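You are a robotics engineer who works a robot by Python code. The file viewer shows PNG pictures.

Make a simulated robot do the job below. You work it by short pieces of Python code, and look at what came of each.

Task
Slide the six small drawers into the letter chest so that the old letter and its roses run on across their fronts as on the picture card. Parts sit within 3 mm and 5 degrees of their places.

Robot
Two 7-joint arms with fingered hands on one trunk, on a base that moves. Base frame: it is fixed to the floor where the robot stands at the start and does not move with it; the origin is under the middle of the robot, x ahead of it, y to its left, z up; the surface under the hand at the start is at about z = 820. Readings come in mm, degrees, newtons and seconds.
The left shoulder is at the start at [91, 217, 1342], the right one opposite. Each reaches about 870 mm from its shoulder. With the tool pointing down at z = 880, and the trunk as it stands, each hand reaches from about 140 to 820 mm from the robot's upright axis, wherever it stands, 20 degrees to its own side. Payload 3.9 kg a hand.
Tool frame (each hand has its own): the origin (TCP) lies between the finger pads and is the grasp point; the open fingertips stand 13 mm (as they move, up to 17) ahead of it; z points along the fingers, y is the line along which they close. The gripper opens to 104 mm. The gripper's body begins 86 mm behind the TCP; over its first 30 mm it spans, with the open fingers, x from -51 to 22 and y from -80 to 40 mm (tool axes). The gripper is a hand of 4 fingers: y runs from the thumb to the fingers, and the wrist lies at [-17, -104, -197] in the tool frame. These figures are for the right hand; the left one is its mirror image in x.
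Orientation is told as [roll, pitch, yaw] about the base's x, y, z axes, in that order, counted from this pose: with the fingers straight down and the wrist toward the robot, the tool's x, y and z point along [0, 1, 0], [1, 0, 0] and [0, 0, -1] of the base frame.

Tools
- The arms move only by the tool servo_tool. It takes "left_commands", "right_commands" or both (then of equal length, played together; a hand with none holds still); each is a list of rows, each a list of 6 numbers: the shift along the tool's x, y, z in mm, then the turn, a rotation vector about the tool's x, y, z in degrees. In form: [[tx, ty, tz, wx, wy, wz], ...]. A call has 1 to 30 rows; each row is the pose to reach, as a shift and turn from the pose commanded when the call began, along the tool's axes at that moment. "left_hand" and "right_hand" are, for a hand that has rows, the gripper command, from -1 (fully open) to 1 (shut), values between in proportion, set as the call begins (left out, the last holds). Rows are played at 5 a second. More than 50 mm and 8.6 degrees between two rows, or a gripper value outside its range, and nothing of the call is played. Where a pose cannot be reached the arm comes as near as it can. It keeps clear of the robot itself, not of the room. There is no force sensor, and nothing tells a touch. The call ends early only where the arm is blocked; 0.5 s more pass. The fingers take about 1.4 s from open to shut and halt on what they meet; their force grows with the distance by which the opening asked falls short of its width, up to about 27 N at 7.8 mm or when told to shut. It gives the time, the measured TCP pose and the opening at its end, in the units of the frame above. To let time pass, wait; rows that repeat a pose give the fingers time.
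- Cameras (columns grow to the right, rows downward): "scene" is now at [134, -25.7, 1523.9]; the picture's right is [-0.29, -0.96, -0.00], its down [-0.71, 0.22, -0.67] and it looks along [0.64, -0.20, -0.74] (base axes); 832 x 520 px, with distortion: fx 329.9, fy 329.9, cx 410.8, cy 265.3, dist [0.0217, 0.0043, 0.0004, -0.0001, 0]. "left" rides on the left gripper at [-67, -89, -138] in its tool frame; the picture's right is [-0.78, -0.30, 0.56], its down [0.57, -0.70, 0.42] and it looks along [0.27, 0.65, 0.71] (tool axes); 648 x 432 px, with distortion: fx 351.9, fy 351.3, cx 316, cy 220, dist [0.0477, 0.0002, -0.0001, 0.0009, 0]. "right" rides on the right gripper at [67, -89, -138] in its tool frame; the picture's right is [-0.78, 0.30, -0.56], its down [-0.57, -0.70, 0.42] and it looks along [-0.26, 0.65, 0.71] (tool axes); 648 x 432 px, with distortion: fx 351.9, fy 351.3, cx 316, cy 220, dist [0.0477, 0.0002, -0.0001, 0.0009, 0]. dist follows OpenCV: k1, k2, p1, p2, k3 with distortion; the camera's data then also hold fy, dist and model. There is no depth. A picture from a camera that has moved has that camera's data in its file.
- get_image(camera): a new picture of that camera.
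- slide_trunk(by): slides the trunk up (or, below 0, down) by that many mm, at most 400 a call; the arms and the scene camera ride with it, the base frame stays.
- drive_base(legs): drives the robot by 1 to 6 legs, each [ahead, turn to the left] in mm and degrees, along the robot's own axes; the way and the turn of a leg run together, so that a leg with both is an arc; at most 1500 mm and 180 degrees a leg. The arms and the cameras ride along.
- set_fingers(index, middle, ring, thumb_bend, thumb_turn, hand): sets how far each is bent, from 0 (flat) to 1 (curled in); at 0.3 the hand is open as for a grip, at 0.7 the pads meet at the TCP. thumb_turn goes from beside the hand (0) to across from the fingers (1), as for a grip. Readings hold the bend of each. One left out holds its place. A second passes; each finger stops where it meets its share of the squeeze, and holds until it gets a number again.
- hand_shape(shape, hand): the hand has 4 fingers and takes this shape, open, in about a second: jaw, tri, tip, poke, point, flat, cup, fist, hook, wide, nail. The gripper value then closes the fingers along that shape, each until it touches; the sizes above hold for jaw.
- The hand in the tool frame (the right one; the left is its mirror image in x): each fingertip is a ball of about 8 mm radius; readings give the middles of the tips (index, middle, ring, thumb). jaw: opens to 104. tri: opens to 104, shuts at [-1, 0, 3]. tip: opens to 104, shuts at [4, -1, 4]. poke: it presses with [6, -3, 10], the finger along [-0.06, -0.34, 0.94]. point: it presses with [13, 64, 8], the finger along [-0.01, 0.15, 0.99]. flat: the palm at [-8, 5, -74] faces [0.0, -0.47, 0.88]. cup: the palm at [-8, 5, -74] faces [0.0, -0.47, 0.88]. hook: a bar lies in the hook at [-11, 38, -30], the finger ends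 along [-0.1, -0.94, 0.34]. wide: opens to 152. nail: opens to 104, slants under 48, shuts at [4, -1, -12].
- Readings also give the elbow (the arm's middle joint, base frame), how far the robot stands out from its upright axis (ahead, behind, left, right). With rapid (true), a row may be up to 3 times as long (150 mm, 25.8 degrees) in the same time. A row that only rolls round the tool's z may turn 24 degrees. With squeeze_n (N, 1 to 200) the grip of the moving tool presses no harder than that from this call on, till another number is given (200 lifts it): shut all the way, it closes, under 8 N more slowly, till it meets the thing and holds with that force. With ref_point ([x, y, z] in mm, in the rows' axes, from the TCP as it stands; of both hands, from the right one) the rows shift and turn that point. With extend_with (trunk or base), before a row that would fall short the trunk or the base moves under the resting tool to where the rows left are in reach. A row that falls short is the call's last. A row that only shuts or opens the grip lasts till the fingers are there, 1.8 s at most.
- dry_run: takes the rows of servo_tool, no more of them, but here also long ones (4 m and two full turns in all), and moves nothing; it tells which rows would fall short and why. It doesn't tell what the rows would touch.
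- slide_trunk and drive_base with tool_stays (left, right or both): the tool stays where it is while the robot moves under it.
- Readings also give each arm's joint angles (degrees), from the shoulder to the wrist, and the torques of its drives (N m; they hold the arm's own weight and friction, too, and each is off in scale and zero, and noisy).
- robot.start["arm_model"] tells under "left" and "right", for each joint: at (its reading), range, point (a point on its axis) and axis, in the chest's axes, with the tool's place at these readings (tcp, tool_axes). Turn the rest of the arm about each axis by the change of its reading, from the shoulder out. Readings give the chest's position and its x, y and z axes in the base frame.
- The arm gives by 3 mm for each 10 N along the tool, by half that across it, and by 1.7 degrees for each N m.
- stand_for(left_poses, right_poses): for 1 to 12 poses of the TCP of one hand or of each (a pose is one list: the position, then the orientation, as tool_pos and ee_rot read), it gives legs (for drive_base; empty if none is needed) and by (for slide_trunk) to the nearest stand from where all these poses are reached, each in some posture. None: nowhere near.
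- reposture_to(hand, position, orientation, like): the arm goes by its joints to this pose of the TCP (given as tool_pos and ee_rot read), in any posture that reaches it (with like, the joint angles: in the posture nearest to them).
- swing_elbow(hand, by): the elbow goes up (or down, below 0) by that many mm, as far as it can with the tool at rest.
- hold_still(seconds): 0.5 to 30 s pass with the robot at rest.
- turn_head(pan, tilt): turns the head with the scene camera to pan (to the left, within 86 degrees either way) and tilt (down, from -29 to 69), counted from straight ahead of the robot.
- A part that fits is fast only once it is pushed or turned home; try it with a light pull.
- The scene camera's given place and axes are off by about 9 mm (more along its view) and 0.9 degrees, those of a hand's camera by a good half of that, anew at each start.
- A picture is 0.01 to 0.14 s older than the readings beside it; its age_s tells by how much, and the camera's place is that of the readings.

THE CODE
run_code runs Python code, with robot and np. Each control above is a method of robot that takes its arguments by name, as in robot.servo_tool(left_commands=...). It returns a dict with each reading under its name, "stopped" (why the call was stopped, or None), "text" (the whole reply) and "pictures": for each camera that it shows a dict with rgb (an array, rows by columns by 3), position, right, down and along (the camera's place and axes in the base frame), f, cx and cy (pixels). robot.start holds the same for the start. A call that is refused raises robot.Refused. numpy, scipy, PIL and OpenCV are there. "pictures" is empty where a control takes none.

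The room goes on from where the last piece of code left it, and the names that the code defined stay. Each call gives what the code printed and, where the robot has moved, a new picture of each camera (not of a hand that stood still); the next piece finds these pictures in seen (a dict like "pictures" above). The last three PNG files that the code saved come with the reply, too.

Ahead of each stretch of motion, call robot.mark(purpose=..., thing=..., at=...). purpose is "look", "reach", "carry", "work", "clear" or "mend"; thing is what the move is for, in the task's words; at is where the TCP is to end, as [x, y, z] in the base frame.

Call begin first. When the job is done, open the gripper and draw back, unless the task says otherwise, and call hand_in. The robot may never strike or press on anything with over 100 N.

Request:
begin()

```text
The code runs in /workdir/runs/start0.
time: 0.0
left_tool_pos: [556.3, -15.1, 1288.1]
left_ee_rot: [-0.1, 0.0, 0.0]
left_finger_gap: 103.7
left_shape: jaw
left_bend: [0.3, 0.3, 0.3, 0.3, 0.98]
left_fingertips: [[-11.5, 59.3, 2.6], [11.2, 59.4, 4.5], [35.2, 60.0, 0.3], [-0.2, -60.2, 1.3]]
left_joint angles: [91.7, 45.7, -55.6, 93.1, -113.2, 93.6, -117.5]
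left_joint torques: [17.63, 4.88, 9.91, -1.32, 0.0, -0.34, 0.06]
left_elbow: [354.8, 318.7, 1400.4]
right_tool_pos: [450.8, -405.1, 1245.8]
right_ee_rot: [0.0, 0.0, 0.0]
right_finger_gap: 103.6
right_shape: jaw
right_bend: [0.3, 0.3, 0.3, 0.3, 0.98]
right_fingertips: [[11.7, 58.7, 2.3], [-10.9, 59.8, 3.9], [-34.5, 58.9, 0.6], [0.7, -60.4, 1.1]]
right_joint angles: [11.6, 49.1, 29.0, 132.6, 57.9, -111.6, 19.5]
right_joint torques: [8.38, 10.1, 5.5, 2.86, -0.59, 0.57, 0.05]
right_elbow: [147.5, -448.9, 1152.3]
trunk travel left (down, up): [-775.0, 165.0]
robot x, y, heading: [-3.2, -0.7, -0.4]
stands out: [633.0, 235.0, 393.0, 525.0]
chest position: [-0.5, 0.6, 1322.9]
chest axes: [[1.0, 0.0, -0.0002], [0.0, 1.0, 0.0001], [0.0002, -0.0001, 1.0]]
head pan, tilt: [-16.9, 47.8]
at 0 s; pictures: scene, right, left
```

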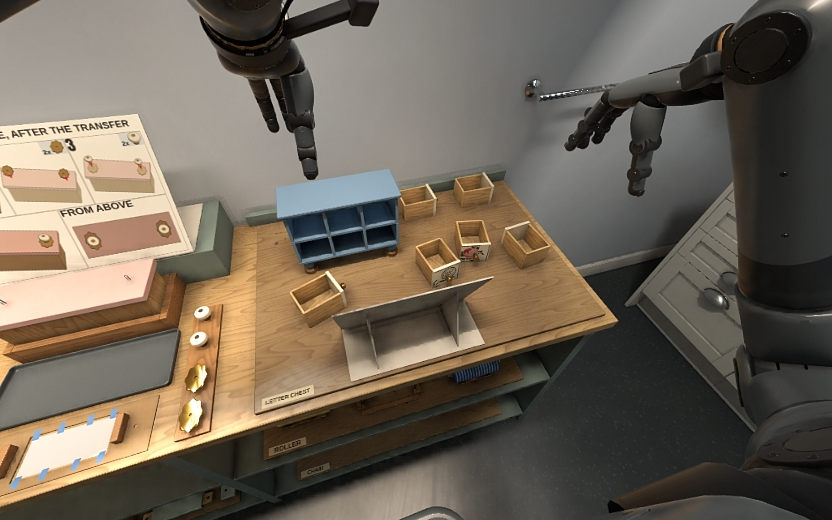

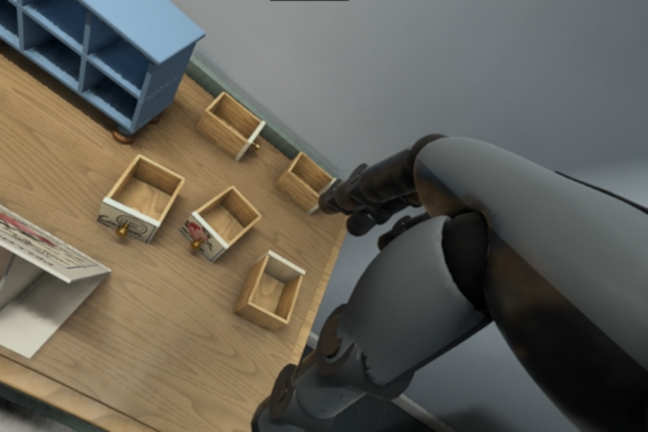

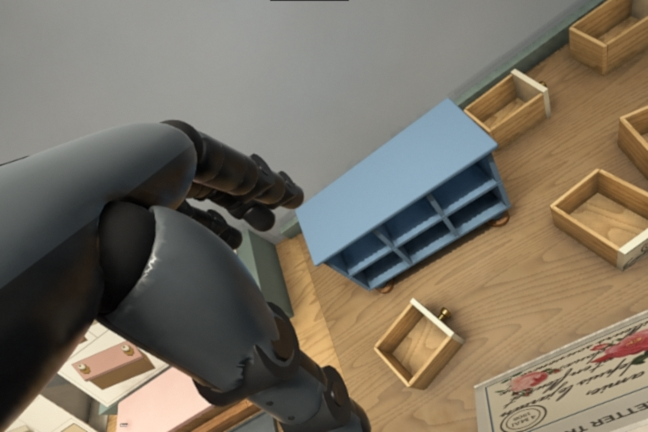

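```python
import numpy as np, cv2
from PIL import Image
print(robot.start.keys())
for k,v in robot.start['pictures'].items():
    print(k,{a:(b if a!='rgb' else b.shape) for a,b in v.items()})
print(robot.start['arm_model'])
def crop(p,box,s,name):
    rgb=p['rgb'] if isinstance(p,dict) else p
    im=Image.fromarray(np.asarray(rgb).astype(np.uint8)).crop(box)
    im=im.resize((int(im.width*s),int(im.height*s)),Image.BICUBIC); im.save(name); return im
P0=robot.start['pictures']
crop(P0['scene'],(250,140,630,420),4,'a.png')
crop(P0['right'],(0,0,400,400),3,'b.png')
crop(P0['left'],(280,0,648,432),3,'c.png')
```

```text
dict_keys(['stopped', 'text', 'time', 'left_tool_pos', 'left_ee_rot', 'left_finger_gap', 'left_shape', 'left_bend', 'left_fingertips', 'left_joint angles', 'left_joint torques', 'left_elbow', 'right_tool_pos', 'right_ee_rot', 'right_finger_gap', 'right_shape', 'right_bend', 'right_fingertips', 'right_joint angles', 'right_joint torques', 'right_elbow', 'trunk travel left (down, up)', 'robot x, y, heading', 'stands out', 'chest position', 'chest axes', 'head pan, tilt', 'pictures', 'arm_model'])
scene {'position': array([ 134. ,  -25.7, 1523.9]), 'right': array([-2.914e-01, -9.566e-01, -1.000e-04]), 'down': array([-0.7087,  0.216 , -0.6716]), 'along': array([ 0.6425, -0.1957, -0.7409]), 'f': 329.9, 'cx': 410.8, 'cy': 265.3, 'fy': 329.9, 'dist': array([ 0.0217,  0.0043,  0.0004, -0.0001,  0.    ]), 'model': 'radial', 'age_s': 0.114, 'rgb': (520, 832, 3)}
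right {'position': array([ 363.5, -338.7, 1383.9]), 'right': array([ 0.2967, -0.7756,  0.5572]), 'down': array([-0.7015, -0.5729, -0.4238]), 'along': array([ 0.6479, -0.2651, -0.7141]), 'f': 351.9, 'cx': 316.0, 'cy': 220.0, 'fy': 351.3, 'dist': array([ 0.0477,  0.0002, -0.0001,  0.0009,  0.    ]), 'model': 'radial', 'age_s': 0.126, 'rgb': (432, 648, 3)}
left {'position': array([ 466. ,  -81.5, 1425.5]), 'right': array([-0.2949, -0.7756, -0.5582]), 'down': array([-0.702 ,  0.5722, -0.4241]), 'along': array([ 0.6482,  0.2669, -0.7132]), 'f': 351.9, 'cx': 316.0, 'cy': 220.0, 'fy': 351.3, 'dist': array([ 0.0477,  0.0002, -0.0001,  0.0009,  0.    ]), 'model': 'radial', 'age_s': 0.091, 'rgb': (432, 648, 3)}
{'left': {'at': [91.68, 45.74, -55.6, 93.09, -113.2, 93.59, -117.46], 'range': [[-66.0, 170.0], [-23.0, 147.0], [-147.0, 147.0], [2.0, 144.0], [-164.0, 164.0], [-115.0, 115.0], [-172.0, 172.0]], 'point': [[69.8, 153.7, 0.1], [90.3, 217.0, 20.3], [166.5, 255.9, 34.7], [355.4, 321.1, 78.3], [418.1, 236.5, 119.5], [450.9, 2.9, 162.4], [484.0, 2.8, 118.5]], 'axis': [[0.0001, -0.9554, -0.2954], [-0.0296, -0.2953, 0.955], [-0.878, -0.449, -0.166], [0.2944, -0.2329, -0.9269], [-0.3297, 0.8856, -0.3272], [0.7086, 0.4612, 0.5341], [-0.602, 0.0001, 0.7985]], 'slides': [False, False, False, False, False, False, False], 'tcp': [555.4, -14.0, -34.1], 'tool_axes': [[0.0, 1.0, -0.0001], [1.0, 0.0, 0.0002], [0.0002, -0.0001, -1.0]]}, 'right': {'at': [11.57, 49.07, 28.98, 132.58, 57.95, -111.61, 19.55], 'range': [[-66.0, 170.0], [-23.0, 147.0], [-147.0, 147.0], [2.0, 144.0], [-164.0, 164.0], [-115.0, 115.0], [-172.0, 172.0]], 'point': [[69.8, -153.4, 0.1], [73.9, -222.8, 0.5], [88.7, -287.9, -54.9], [147.2, -447.8, -168.4], [219.3, -435.7, -82.1], [346.5, -421.6, 120.7], [379.6, -421.6, 76.8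]], 'axis': [[-0.0001, -0.9553, 0.2956], [-0.9796, -0.0593, -0.1918], [0.1704, -0.7505, -0.6385], [-0.5675, -0.6045, 0.5591], [0.4778, 0.3112, 0.8215], [0.2672, -0.9423, 0.2015], [0.602, -0.0001, -0.7985]], 'slides': [False, False, False, False, False, False, False], 'tcp': [450.9, -404.8, -75.9], 'tool_axes': [[0.0, 1.0, -0.0001], [1.0, 0.0, 0.0002], [0.0002, -0.0001, -1.0]]}}
at 0 s; pictures: a.png, b.png, c.png
```

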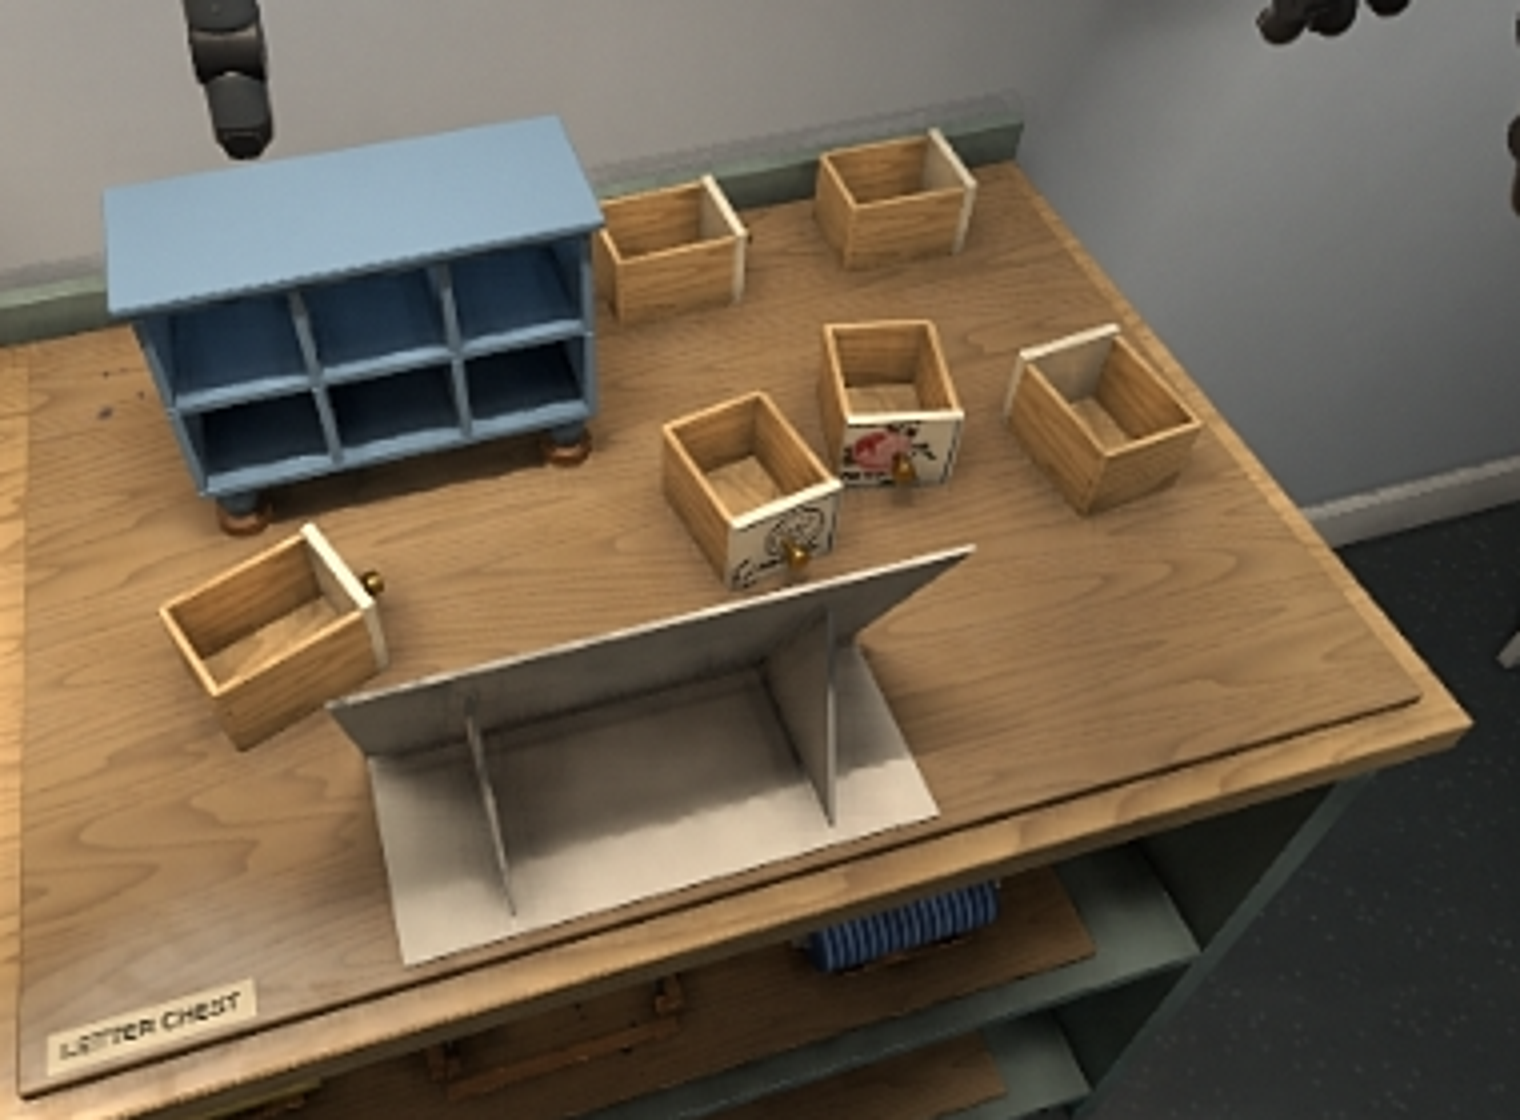

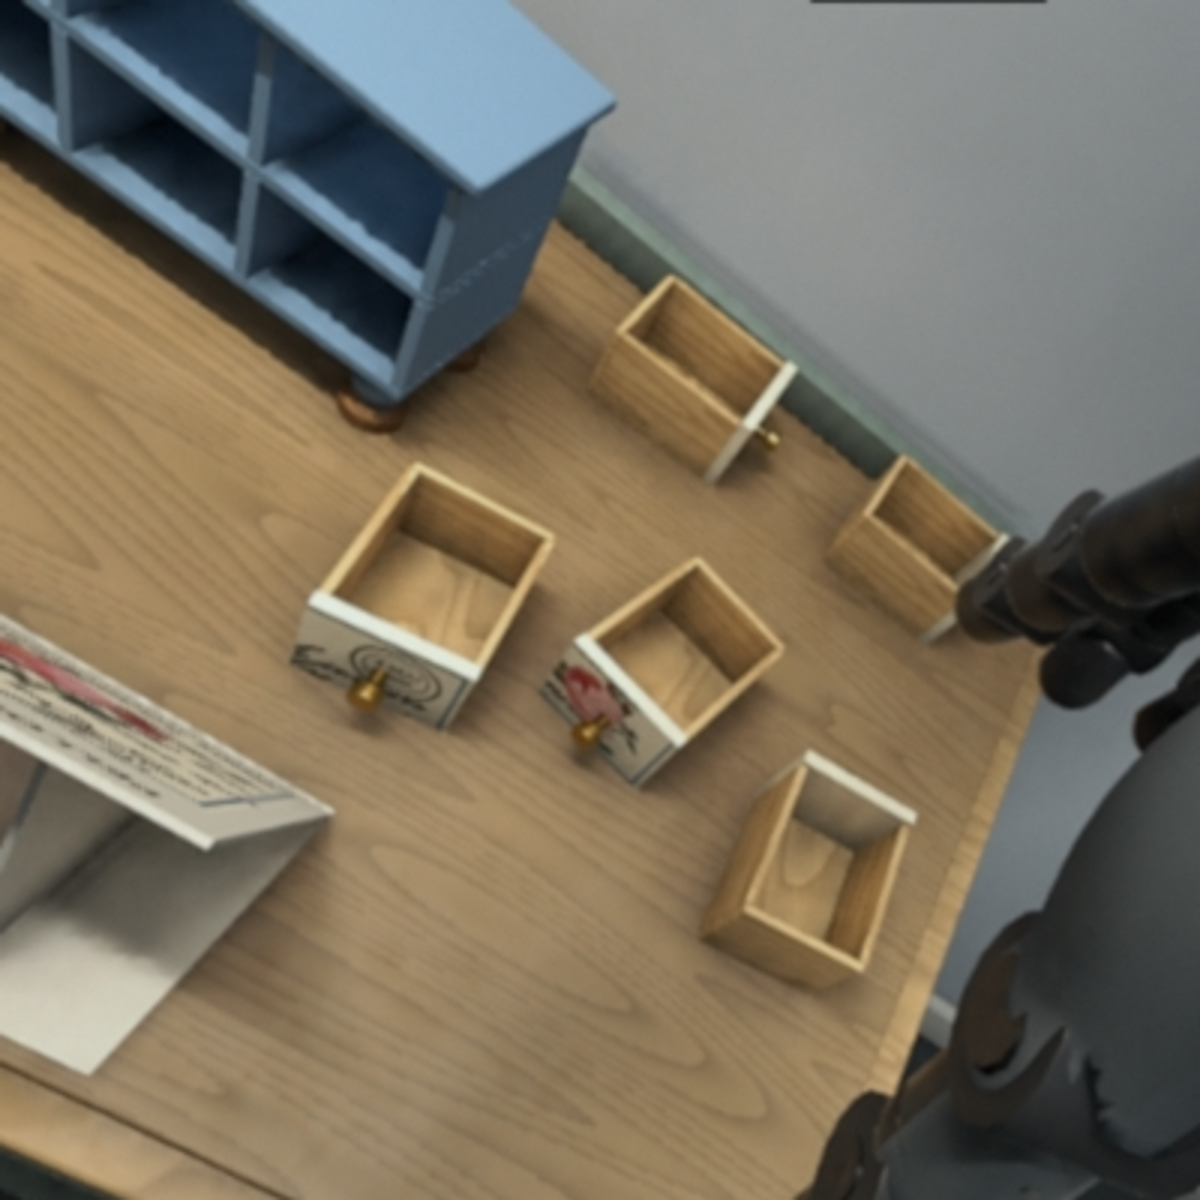

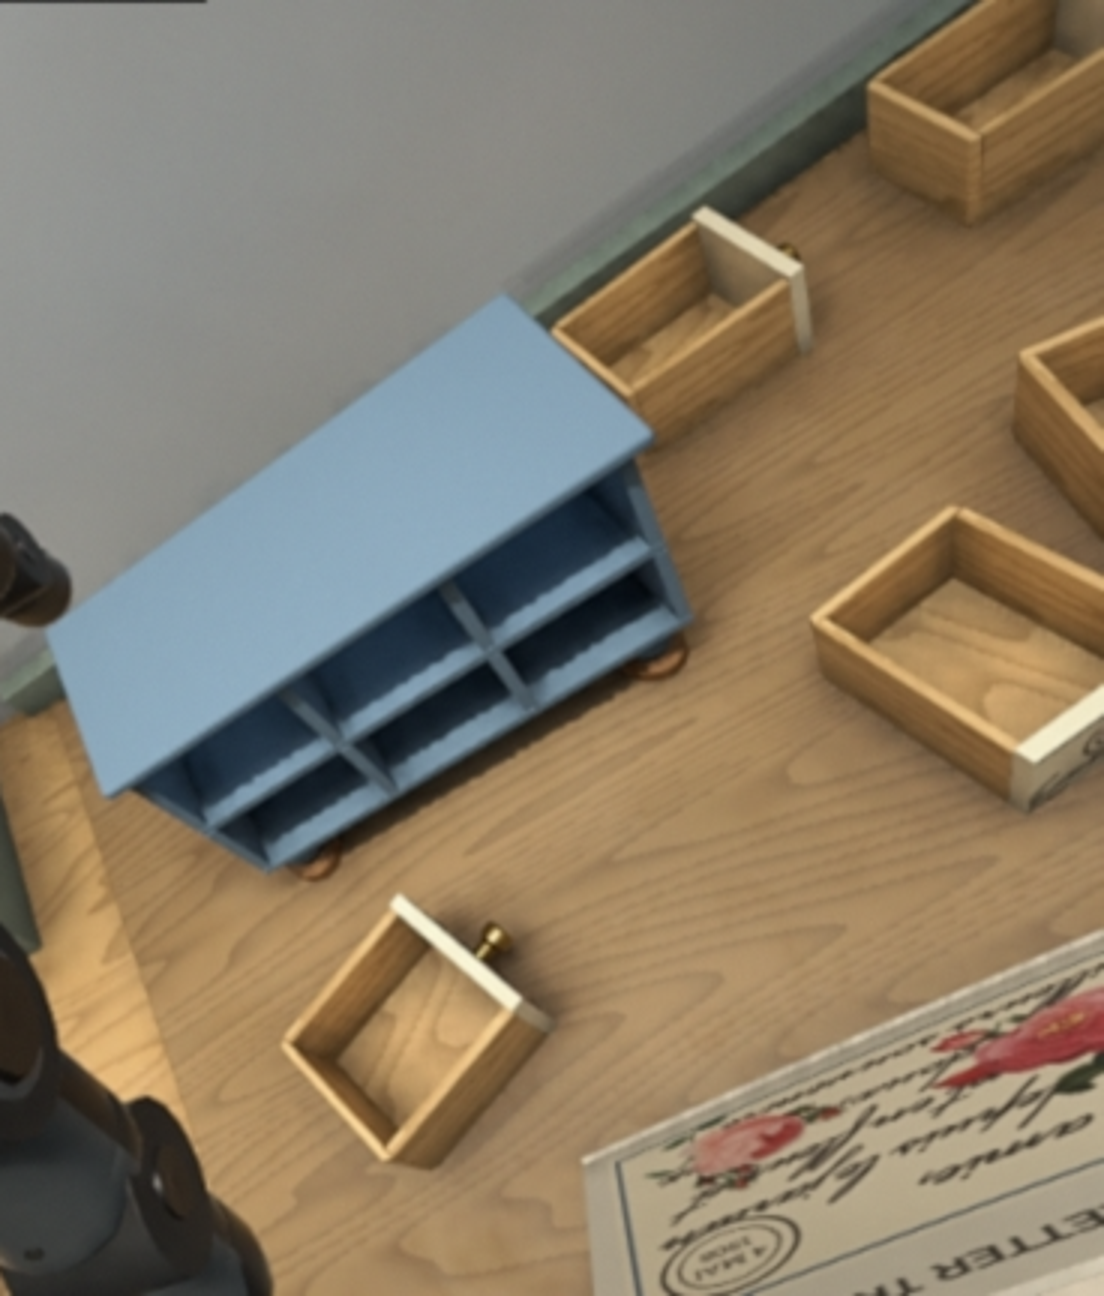

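```python
from scipy.spatial.transform import Rotation as Rot
from scipy.optimize import least_squares
def camK(c): return np.array([[c['f'],0,c['cx']],[0,c.get('fy',c['f']),c['cy']],[0,0,1.]])
def camR(c):
    M=np.array([c['right'],c['down'],c['along']],float)
    U,S,Vt=np.linalg.svd(M); return U@Vt   # world->cam
def proj(c,P):
    P=np.atleast_2d(np.asarray(P,float)); Q=(P-np.asarray(c['position']))@camR(c).T
    x=Q[:,0]/Q[:,2]; y=Q[:,1]/Q[:,2]; k1,k2,p1,p2,k3=c['dist']; r2=x*x+y*y
    g=1+k1*r2+k2*r2**2+k3*r2**3
    xd=x*g+2*p1*x*y+p2*(r2+2*x*x); yd=y*g+p1*(r2+2*y*y)+2*p2*x*y
    return np.stack([c['f']*xd+c['cx'],c['fy']*yd+c['cy']],1)
def ray(c,uv):
    n=cv2.undistortPoints(np.array(uv,float).reshape(1,1,2),camK(c),np.array(c['dist'],float)).ravel()
    d=camR(c).T@np.array([n[0],n[1],1]); return d/np.linalg.norm(d)
def onz(c,uv,z):
    d=ray(c,uv); p=np.asarray(c['position']); return p+d*(z-p[2])/d[2]
def tri(obs):
    A=np.zeros((3,3)); b=np.zeros(3)
    for c,uv in obs:
        d=ray(c,uv); M=np.eye(3)-np.outer(d,d); A+=M; b+=M@np.asarray(c['position'])
    X=np.linalg.solve(A,b)
    return X,[np.round(proj(c,X)[0]-np.array(uv),1) for c,uv in obs]
S=lambda u,v:(P0['scene'],(250+u/4-0.5,140+v/4-0.5))
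R_=lambda u,v:(P0['right'],(u/3-0.5,v/3-0.5))
L_=lambda u,v:(P0['left'],(280+u/3-0.5,v/3-0.5))
np.set_printoptions(precision=1,suppress=True,linewidth=160)
pts={'top FR':[S(603,218),R_(477,190),L_(652,433)],
'top BR':[S(556,116),R_(615,101),L_(503,294)],
'top FL':[S(109,311),L_(106,795)],
'top BL':[S(104,190),L_(47,632)],
'bot FR':[S(596,414),R_(398,399),L_(690,620)],
'bot FL':[S(200,494),L_(269,870)],
'A BL':[S(664,428),R_(418,464),L_(812,620)],
'A BR':[S(762,393),R_(553,538),L_(957,508)],
'A FL':[S(733,528),R_(310,602),L_(1025,760)],
'A FR':[S(841,485),R_(473,680)],
'card TR':[S(974,548),R_(209,846)],
'card BR':[S(857,640),R_(333,813)],
'base R':[S(939,815),R_(89,1074)],
'D1 f1':[S(309,525),L_(400,895)],
'D1 b1':[S(160,610),L_(284,1045)],
'D1 b2':[S(216,697),L_(388,1161)],
}
for k,o in pts.items(): print(k,*tri(o))
def warp(c,O,ex,ey,w,h,s):
    u,v=np.meshgrid(np.arange(int(w*s))/s,np.arange(int(h*s))/s)
    P=np.asarray(O)+u.reshape(-1,1)*np.asarray(ex)+v.reshape(-1,1)*np.asarray(ey)
    uv=proj(c,P).astype(np.float32).reshape(u.shape+(2,))
    return cv2.remap(np.asarray(c['rgb']).astype(np.uint8),uv[...,0],uv[...,1],cv2.INTER_CUBIC)
```

```text
top FR [ 736.5 -188.3 1054.7] [array([1.9, 8. ]), array([  2.2, -13.5]), array([ 1.8, -5.2])]
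top BR [ 851.7 -190.2 1050.7] [array([2. , 8.2]), array([  3. , -12.2]), array([ 0.2, -4.4])]
top FL [ 722.5   78.9 1080.8] [array([3. , 1.3]), array([-4.7,  0.2])]
top BL [ 815.2   74.4 1091.3] [array([3.2, 1.8]), array([-5.1, -0. ])]
bot FR [ 740.3 -180.3  899.7] [array([1.6, 5.9]), array([  0.9, -10.1]), array([ 3. , -3.9])]
bot FL [727.   69.5 935.4] [array([2. , 0.5]), array([-3. ,  0.5])]
A BL [ 700.8 -213.9  916. ] [array([1.1, 5.6]), array([ 0.7, -9.4]), array([ 4.1, -4.6])]
A BR [ 708.2 -283.2  920.5] [array([0.9, 5.7]), array([ 1.6, -9.4]), array([ 5.5, -4.7])]
A FL [ 607.4 -226.8  919. ] [array([0.8, 5.2]), array([ 0.9, -9.8]), array([ 6.7, -4.4])]
A FR [ 605.  -299.9  941.3] [array([3.5, 3.8]), array([ 1.5, -9.3])]
card TR [ 459.8 -287.9 1058.4] [array([2.9, 2.5]), array([ 1.3, -8.8])]
card BR [ 544.7 -289.   876.5] [array([2. , 1.9]), array([ 0.7, -5. ])]
base R [ 425.3 -285.7  876.2] [array([2. , 1.5]), array([ 0.7, -5.2])]
D1 f1 [672.4  11.  948.3] [array([1.2, 0.2]), array([-1.9,  0.4])]
D1 b1 [644.5  98.9 935.5] [array([1.4, 0.3]), array([-2.1,  0.2])]
D1 b2 [580.5  75.9 931.1] [array([0.8, 0.1]), array([-1.3,  0.2])]
at 0 s; pictures: none, as the robot has not moved
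```

```python
r={}
for k in ['scene','left','right']:
    o=robot.get_image(camera=k)
    r[k]=o['pictures'][k]
    print(k,{a:b for a,b in r[k].items() if a in('position','right','down','along','age_s')})
    print(np.abs(r[k]['rgb'].astype(float)-P0[k]['rgb']).mean())
print(o['text'])
np.set_printoptions(precision=3,suppress=True,linewidth=160)
for k in r: print(r[k]['along'],P0[k]['along'])
crop(r['scene'],(0,0,832,520),2,'a.png')
```

```text
scene {'position': array([ 134. ,  -25.7, 1523.9]), 'right': array([-0.3, -1. , -0. ]), 'down': array([-0.7,  0.2, -0.7]), 'along': array([ 0.6, -0.2, -0.7]), 'age_s': 0.114}
0.7982256225345168
left {'position': array([ 466. ,  -81.5, 1425.5]), 'right': array([-0.3, -0.8, -0.6]), 'down': array([-0.7,  0.6, -0.4]), 'along': array([ 0.6,  0.3, -0.7]), 'age_s': 0.091}
9.415770033150434
right {'position': array([ 363.5, -338.7, 1383.9]), 'right': array([ 0.3, -0.8,  0.6]), 'down': array([-0.7, -0.6, -0.4]), 'along': array([ 0.6, -0.3, -0.7]), 'age_s': 0.126}
7.080189757658894
taken
[ 0.642 -0.196 -0.741] [ 0.642 -0.196 -0.741]
[ 0.648  0.267 -0.713] [ 0.648  0.267 -0.713]
[ 0.648 -0.265 -0.714] [ 0.648 -0.265 -0.714]
at 0 s; pictures: a.png
```

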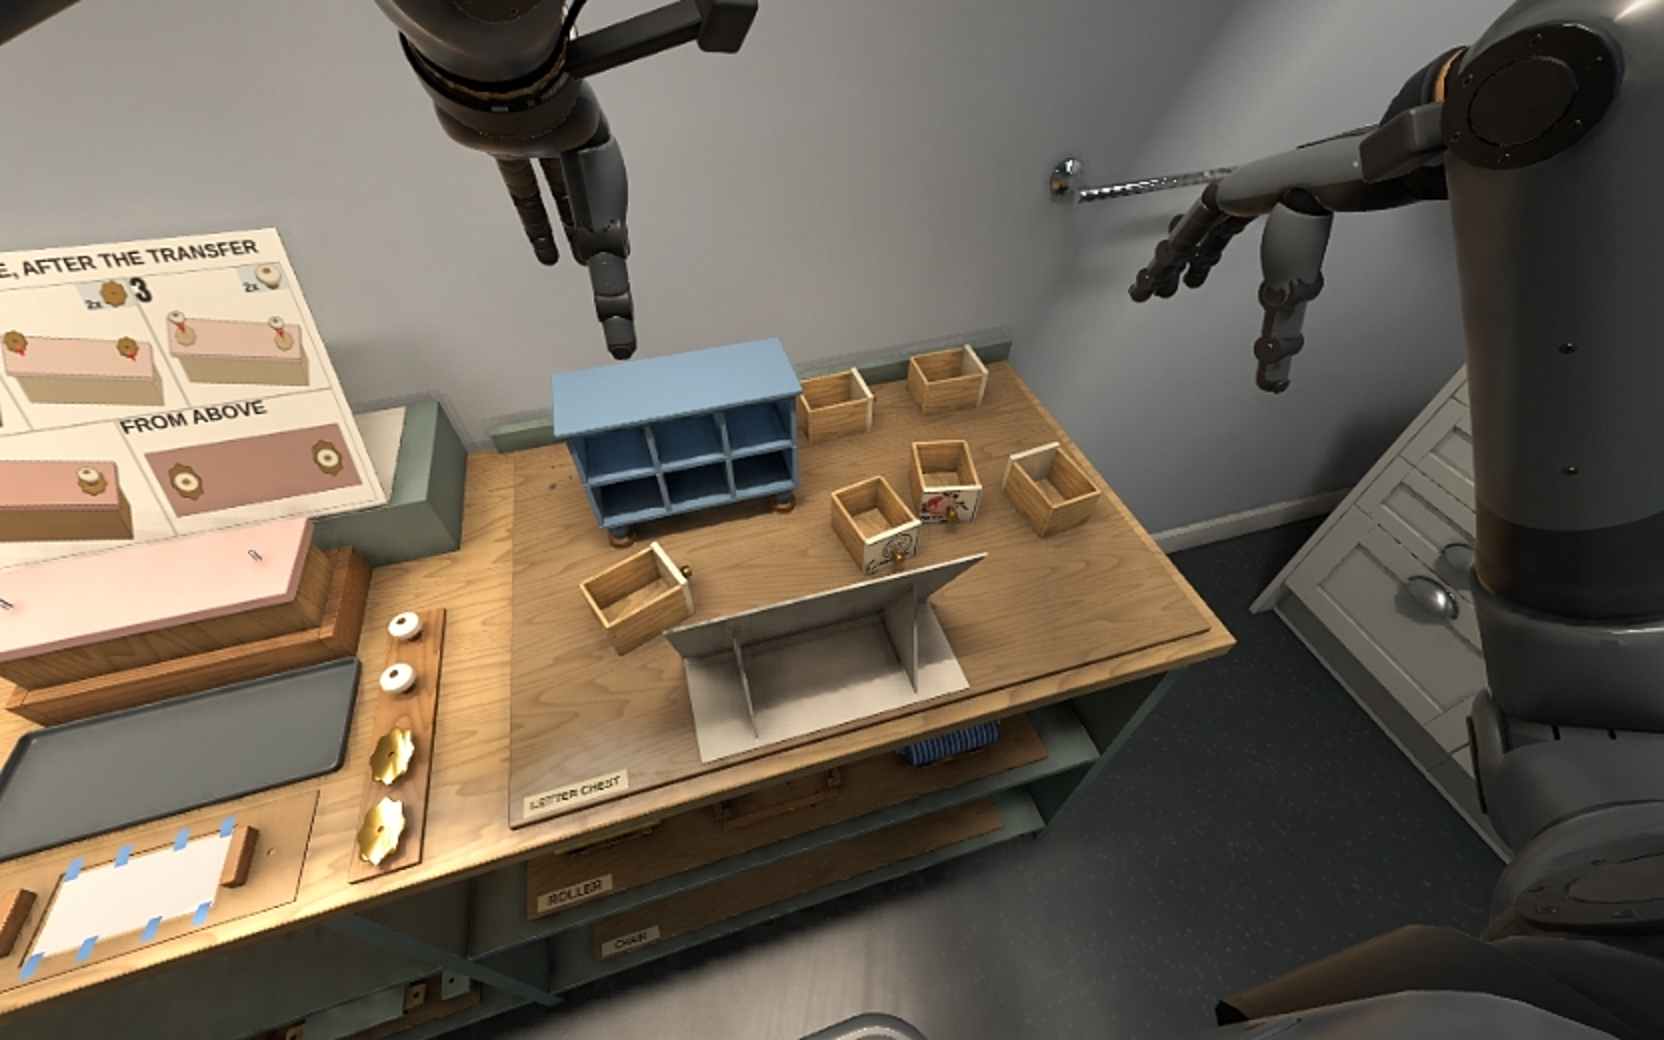

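```python
Image.fromarray(np.hstack([np.vstack([P0['left']['rgb'],r['left']['rgb']]),np.vstack([P0['right']['rgb'],r['right']['rgb']])])).save('a.png')
crop(r['right'],(0,0,400,400),3,'b.png')
crop(r['left'],(280,0,648,432),3,'c.png')
```

```text
at 0 s; pictures: a.png, b.png, c.png
```

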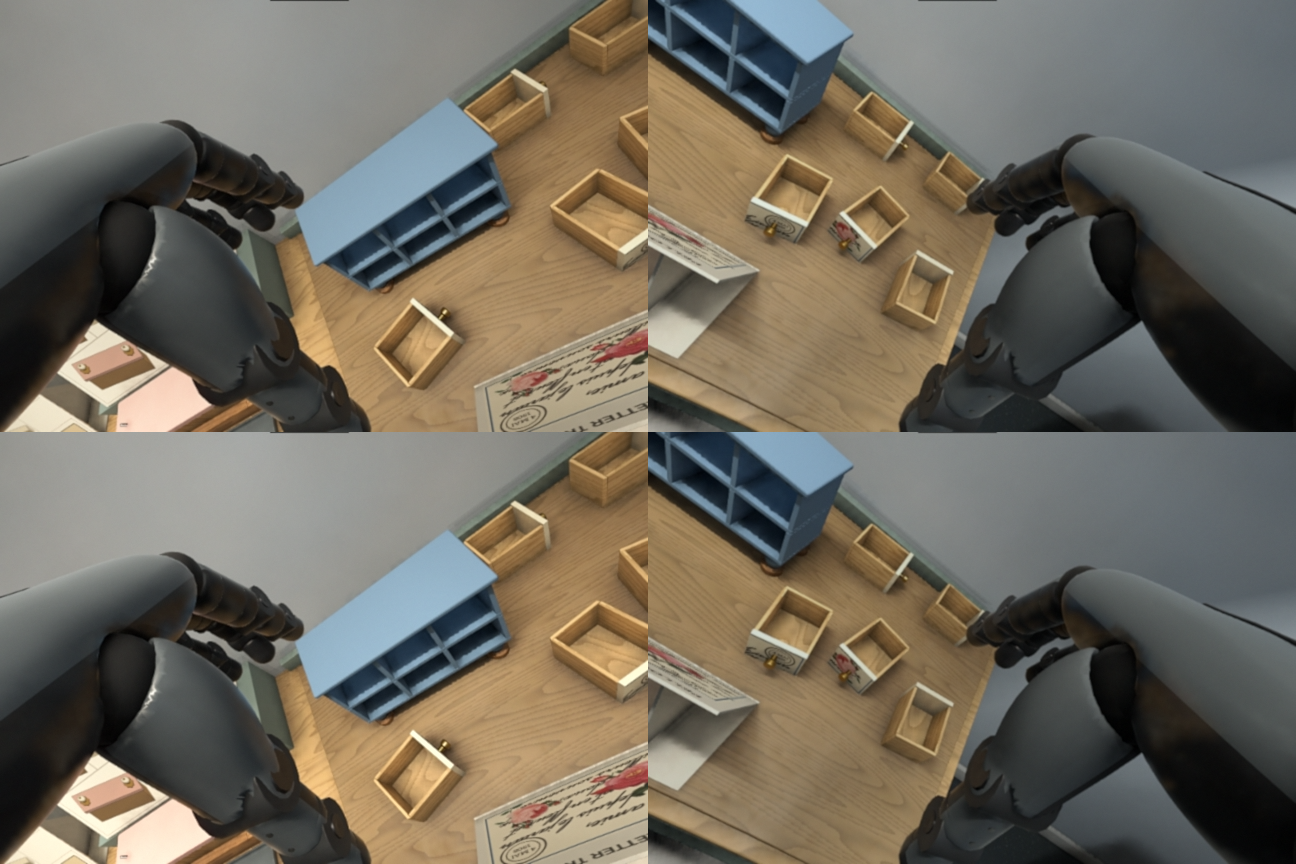

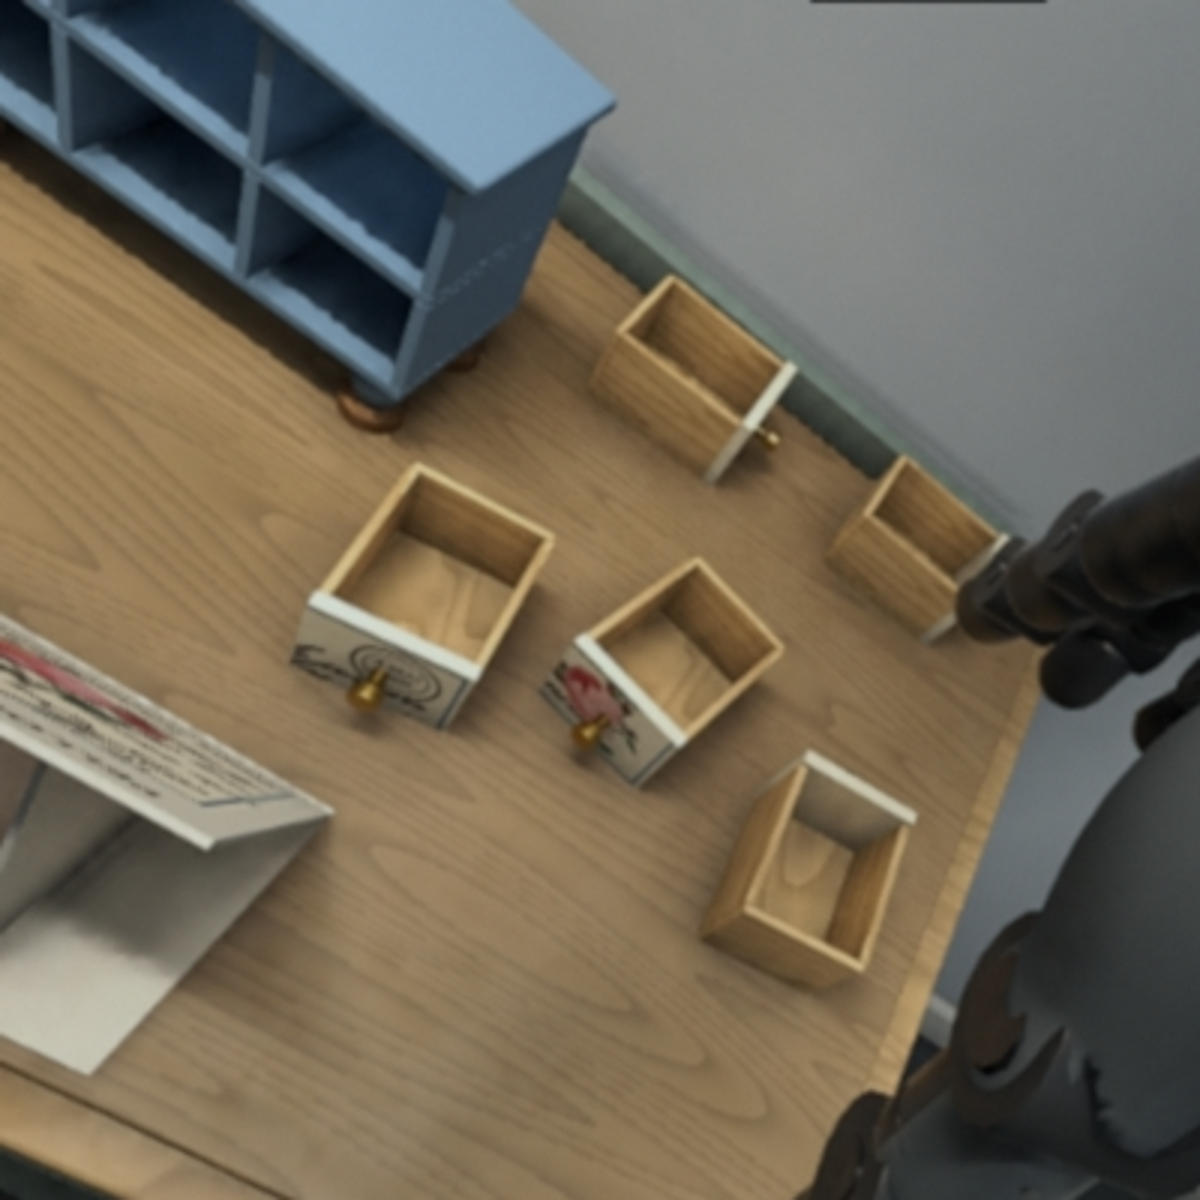

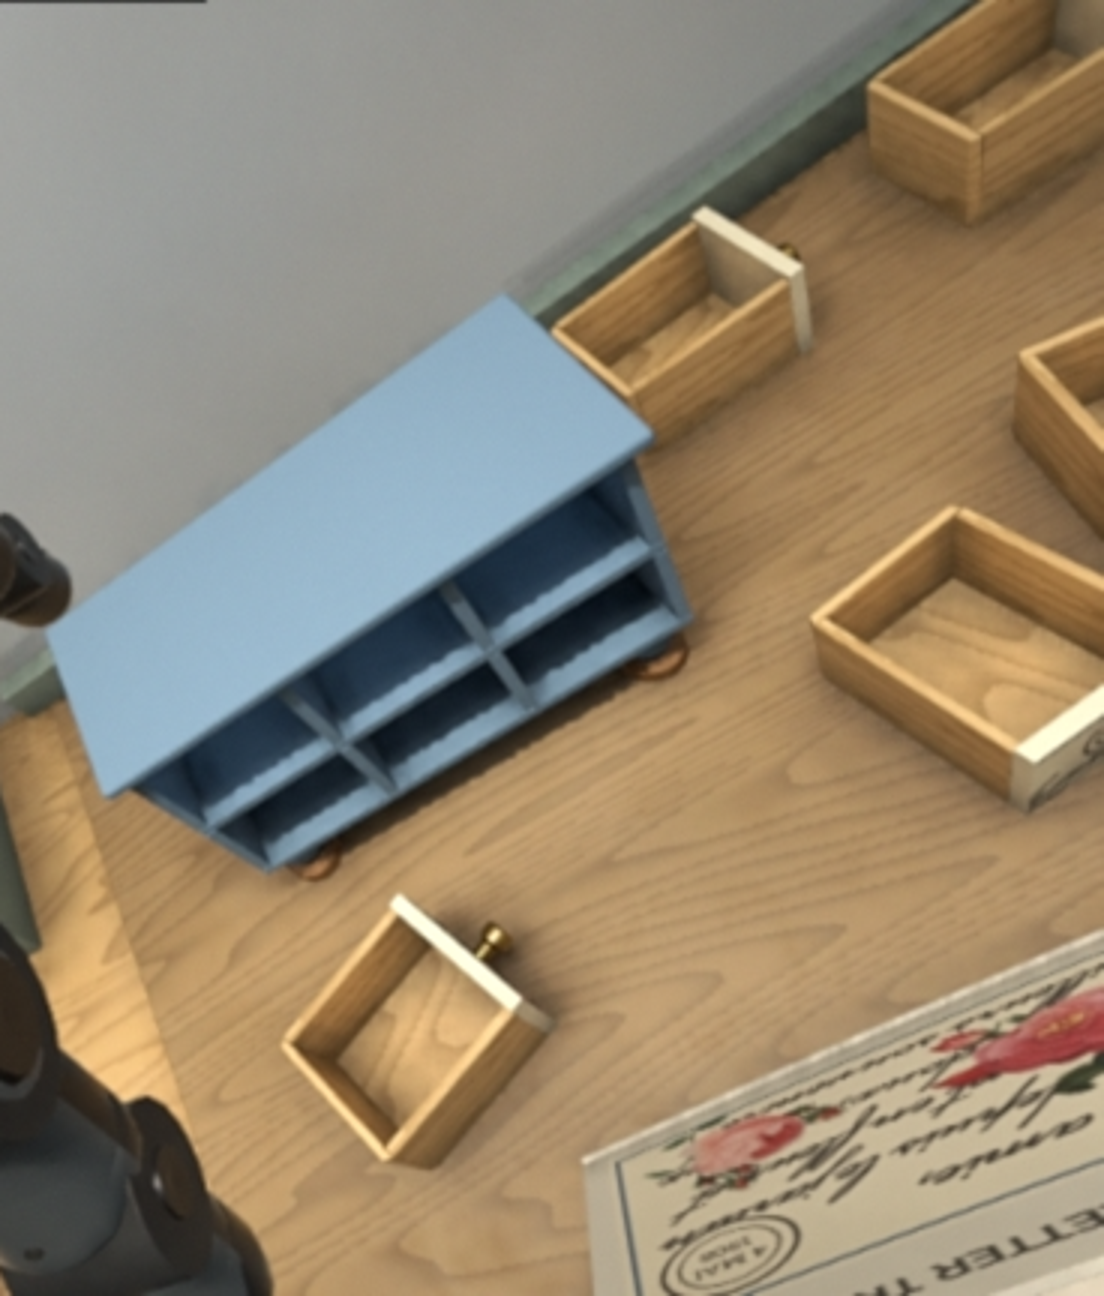

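```python
from PIL import ImageDraw
R0=np.array([[0,1,0],[1,0,0],[0,0,-1.]]).T
def Rt(rpy): return Rot.from_euler('xyz',rpy,degrees=True).as_matrix()@R0
def rpy(R): return Rot.from_matrix(R@R0.T).as_euler('xyz',degrees=True)
def tips(st,h):
    return np.array(st[h+'_tool_pos'])+np.array(st[h+'_fingertips'])@Rt(st[h+'_ee_rot']).T
def zoom(c,box,s,name=None,pts=None,segs=None,circ=None,gamma=1.0,grid=10):
    rgb=np.asarray(c['rgb']).astype(float)
    if gamma!=1: rgb=255*(rgb/255)**gamma
    im=Image.fromarray(rgb.astype(np.uint8)).crop(box)
    im=im.resize((int(im.width*s),int(im.height*s)),Image.BICUBIC)
    d=ImageDraw.Draw(im)
    T=lambda uv:((uv[0]+0.5-box[0])*s,(uv[1]+0.5-box[1])*s)
    if grid:
        for u in range((box[0]//grid+1)*grid,box[2],grid):
            x=T((u,0))[0]; d.line([(x,0),(x,6)],fill=(255,255,0)); 
            if u%(2*grid)==0:d.text((x-8,8),str(u),fill=(255,255,0))
        for v in range((box[1]//grid+1)*grid,box[3],grid):
            y=T((0,v))[1]; d.line([(0,y),(6,y)],fill=(255,255,0)); 
            if v%(2*grid)==0:d.text((8,y-5),str(v),fill=(255,255,0))
    if pts is not None:
        for uv in proj(c,pts):
            x,y=T(uv); d.line([(x-4,y),(x+4,y)],fill=(255,0,0)); d.line([(x,y-4),(x,y+4)],fill=(255,0,0))
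    if circ is not None:
        for P in circ:
            x,y=T(proj(c,P)[0]); rr=8*c['f']/((np.asarray(P)-c['position'])@camR(c)[2])*s
            d.ellipse([x-rr,y-rr,x+rr,y+rr],outline=(0,255,0))
    if segs is not None:
        for sg in segs:
            a,b=np.asarray(sg[0],float),np.asarray(sg[1],float); col=sg[2] if len(sg)>2 and isinstance(sg[2],tuple) else (255,0,0)
            PP=a+np.linspace(0,1,8)[:,None]*(b-a)
            if ((PP-c['position'])@camR(c)[2]).min()<10: continue
            d.line([T(uv) for uv in proj(c,PP)],fill=col)
    if name: im.save(name)
    return im
def sheet(ims,name,cols=2):
    w=max(i.width for i in ims); h=max(i.height for i in ims); rows=(len(ims)+cols-1)//cols
    o=Image.new('RGB',(w*cols,h*rows))
    for k,i in enumerate(ims): o.paste(i,((k%cols)*w,(k//cols)*h))
    o.save(name)
st0=robot.start
tl,tr=tips(st0,'left'),tips(st0,'right')
print(proj(P0['scene'],tl),proj(P0['scene'],tr),proj(P0['left'],tl),proj(P0['right'],tr))
sheet([zoom(P0['scene'],(240,90,340,190),7,circ=tl,gamma=0.6),zoom(P0['scene'],(555,105,655,205),7,circ=tr,gamma=0.6),
zoom(P0['left'],(215,160,315,260),7,circ=tl,gamma=0.6),zoom(P0['right'],(310,155,410,255),7,circ=tr,gamma=0.6)],'a.png')
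zoom(P0['scene'],(265,160,455,335),7,'b.png',gamma=0.8)
zoom(P0['scene'],(390,160,560,300),8,'c.png',gamma=0.8)
```

```text
[[315.711 141.653]
 [300.163 145.048]
 [282.193 144.439]
 [316.776 187.841]] [[565.286 165.109]
 [576.997 163.336]
 [591.071 159.323]
 [625.822 208.535]] [[301.767 196.306]
 [275.647 219.164]
 [242.882 237.423]
 [361.291 418.074]] [[328.642 200.56 ]
 [355.699 222.059]
 [386.972 242.397]
 [266.488 426.858]]
at 0 s; pictures: a.png, b.png, c.png
```

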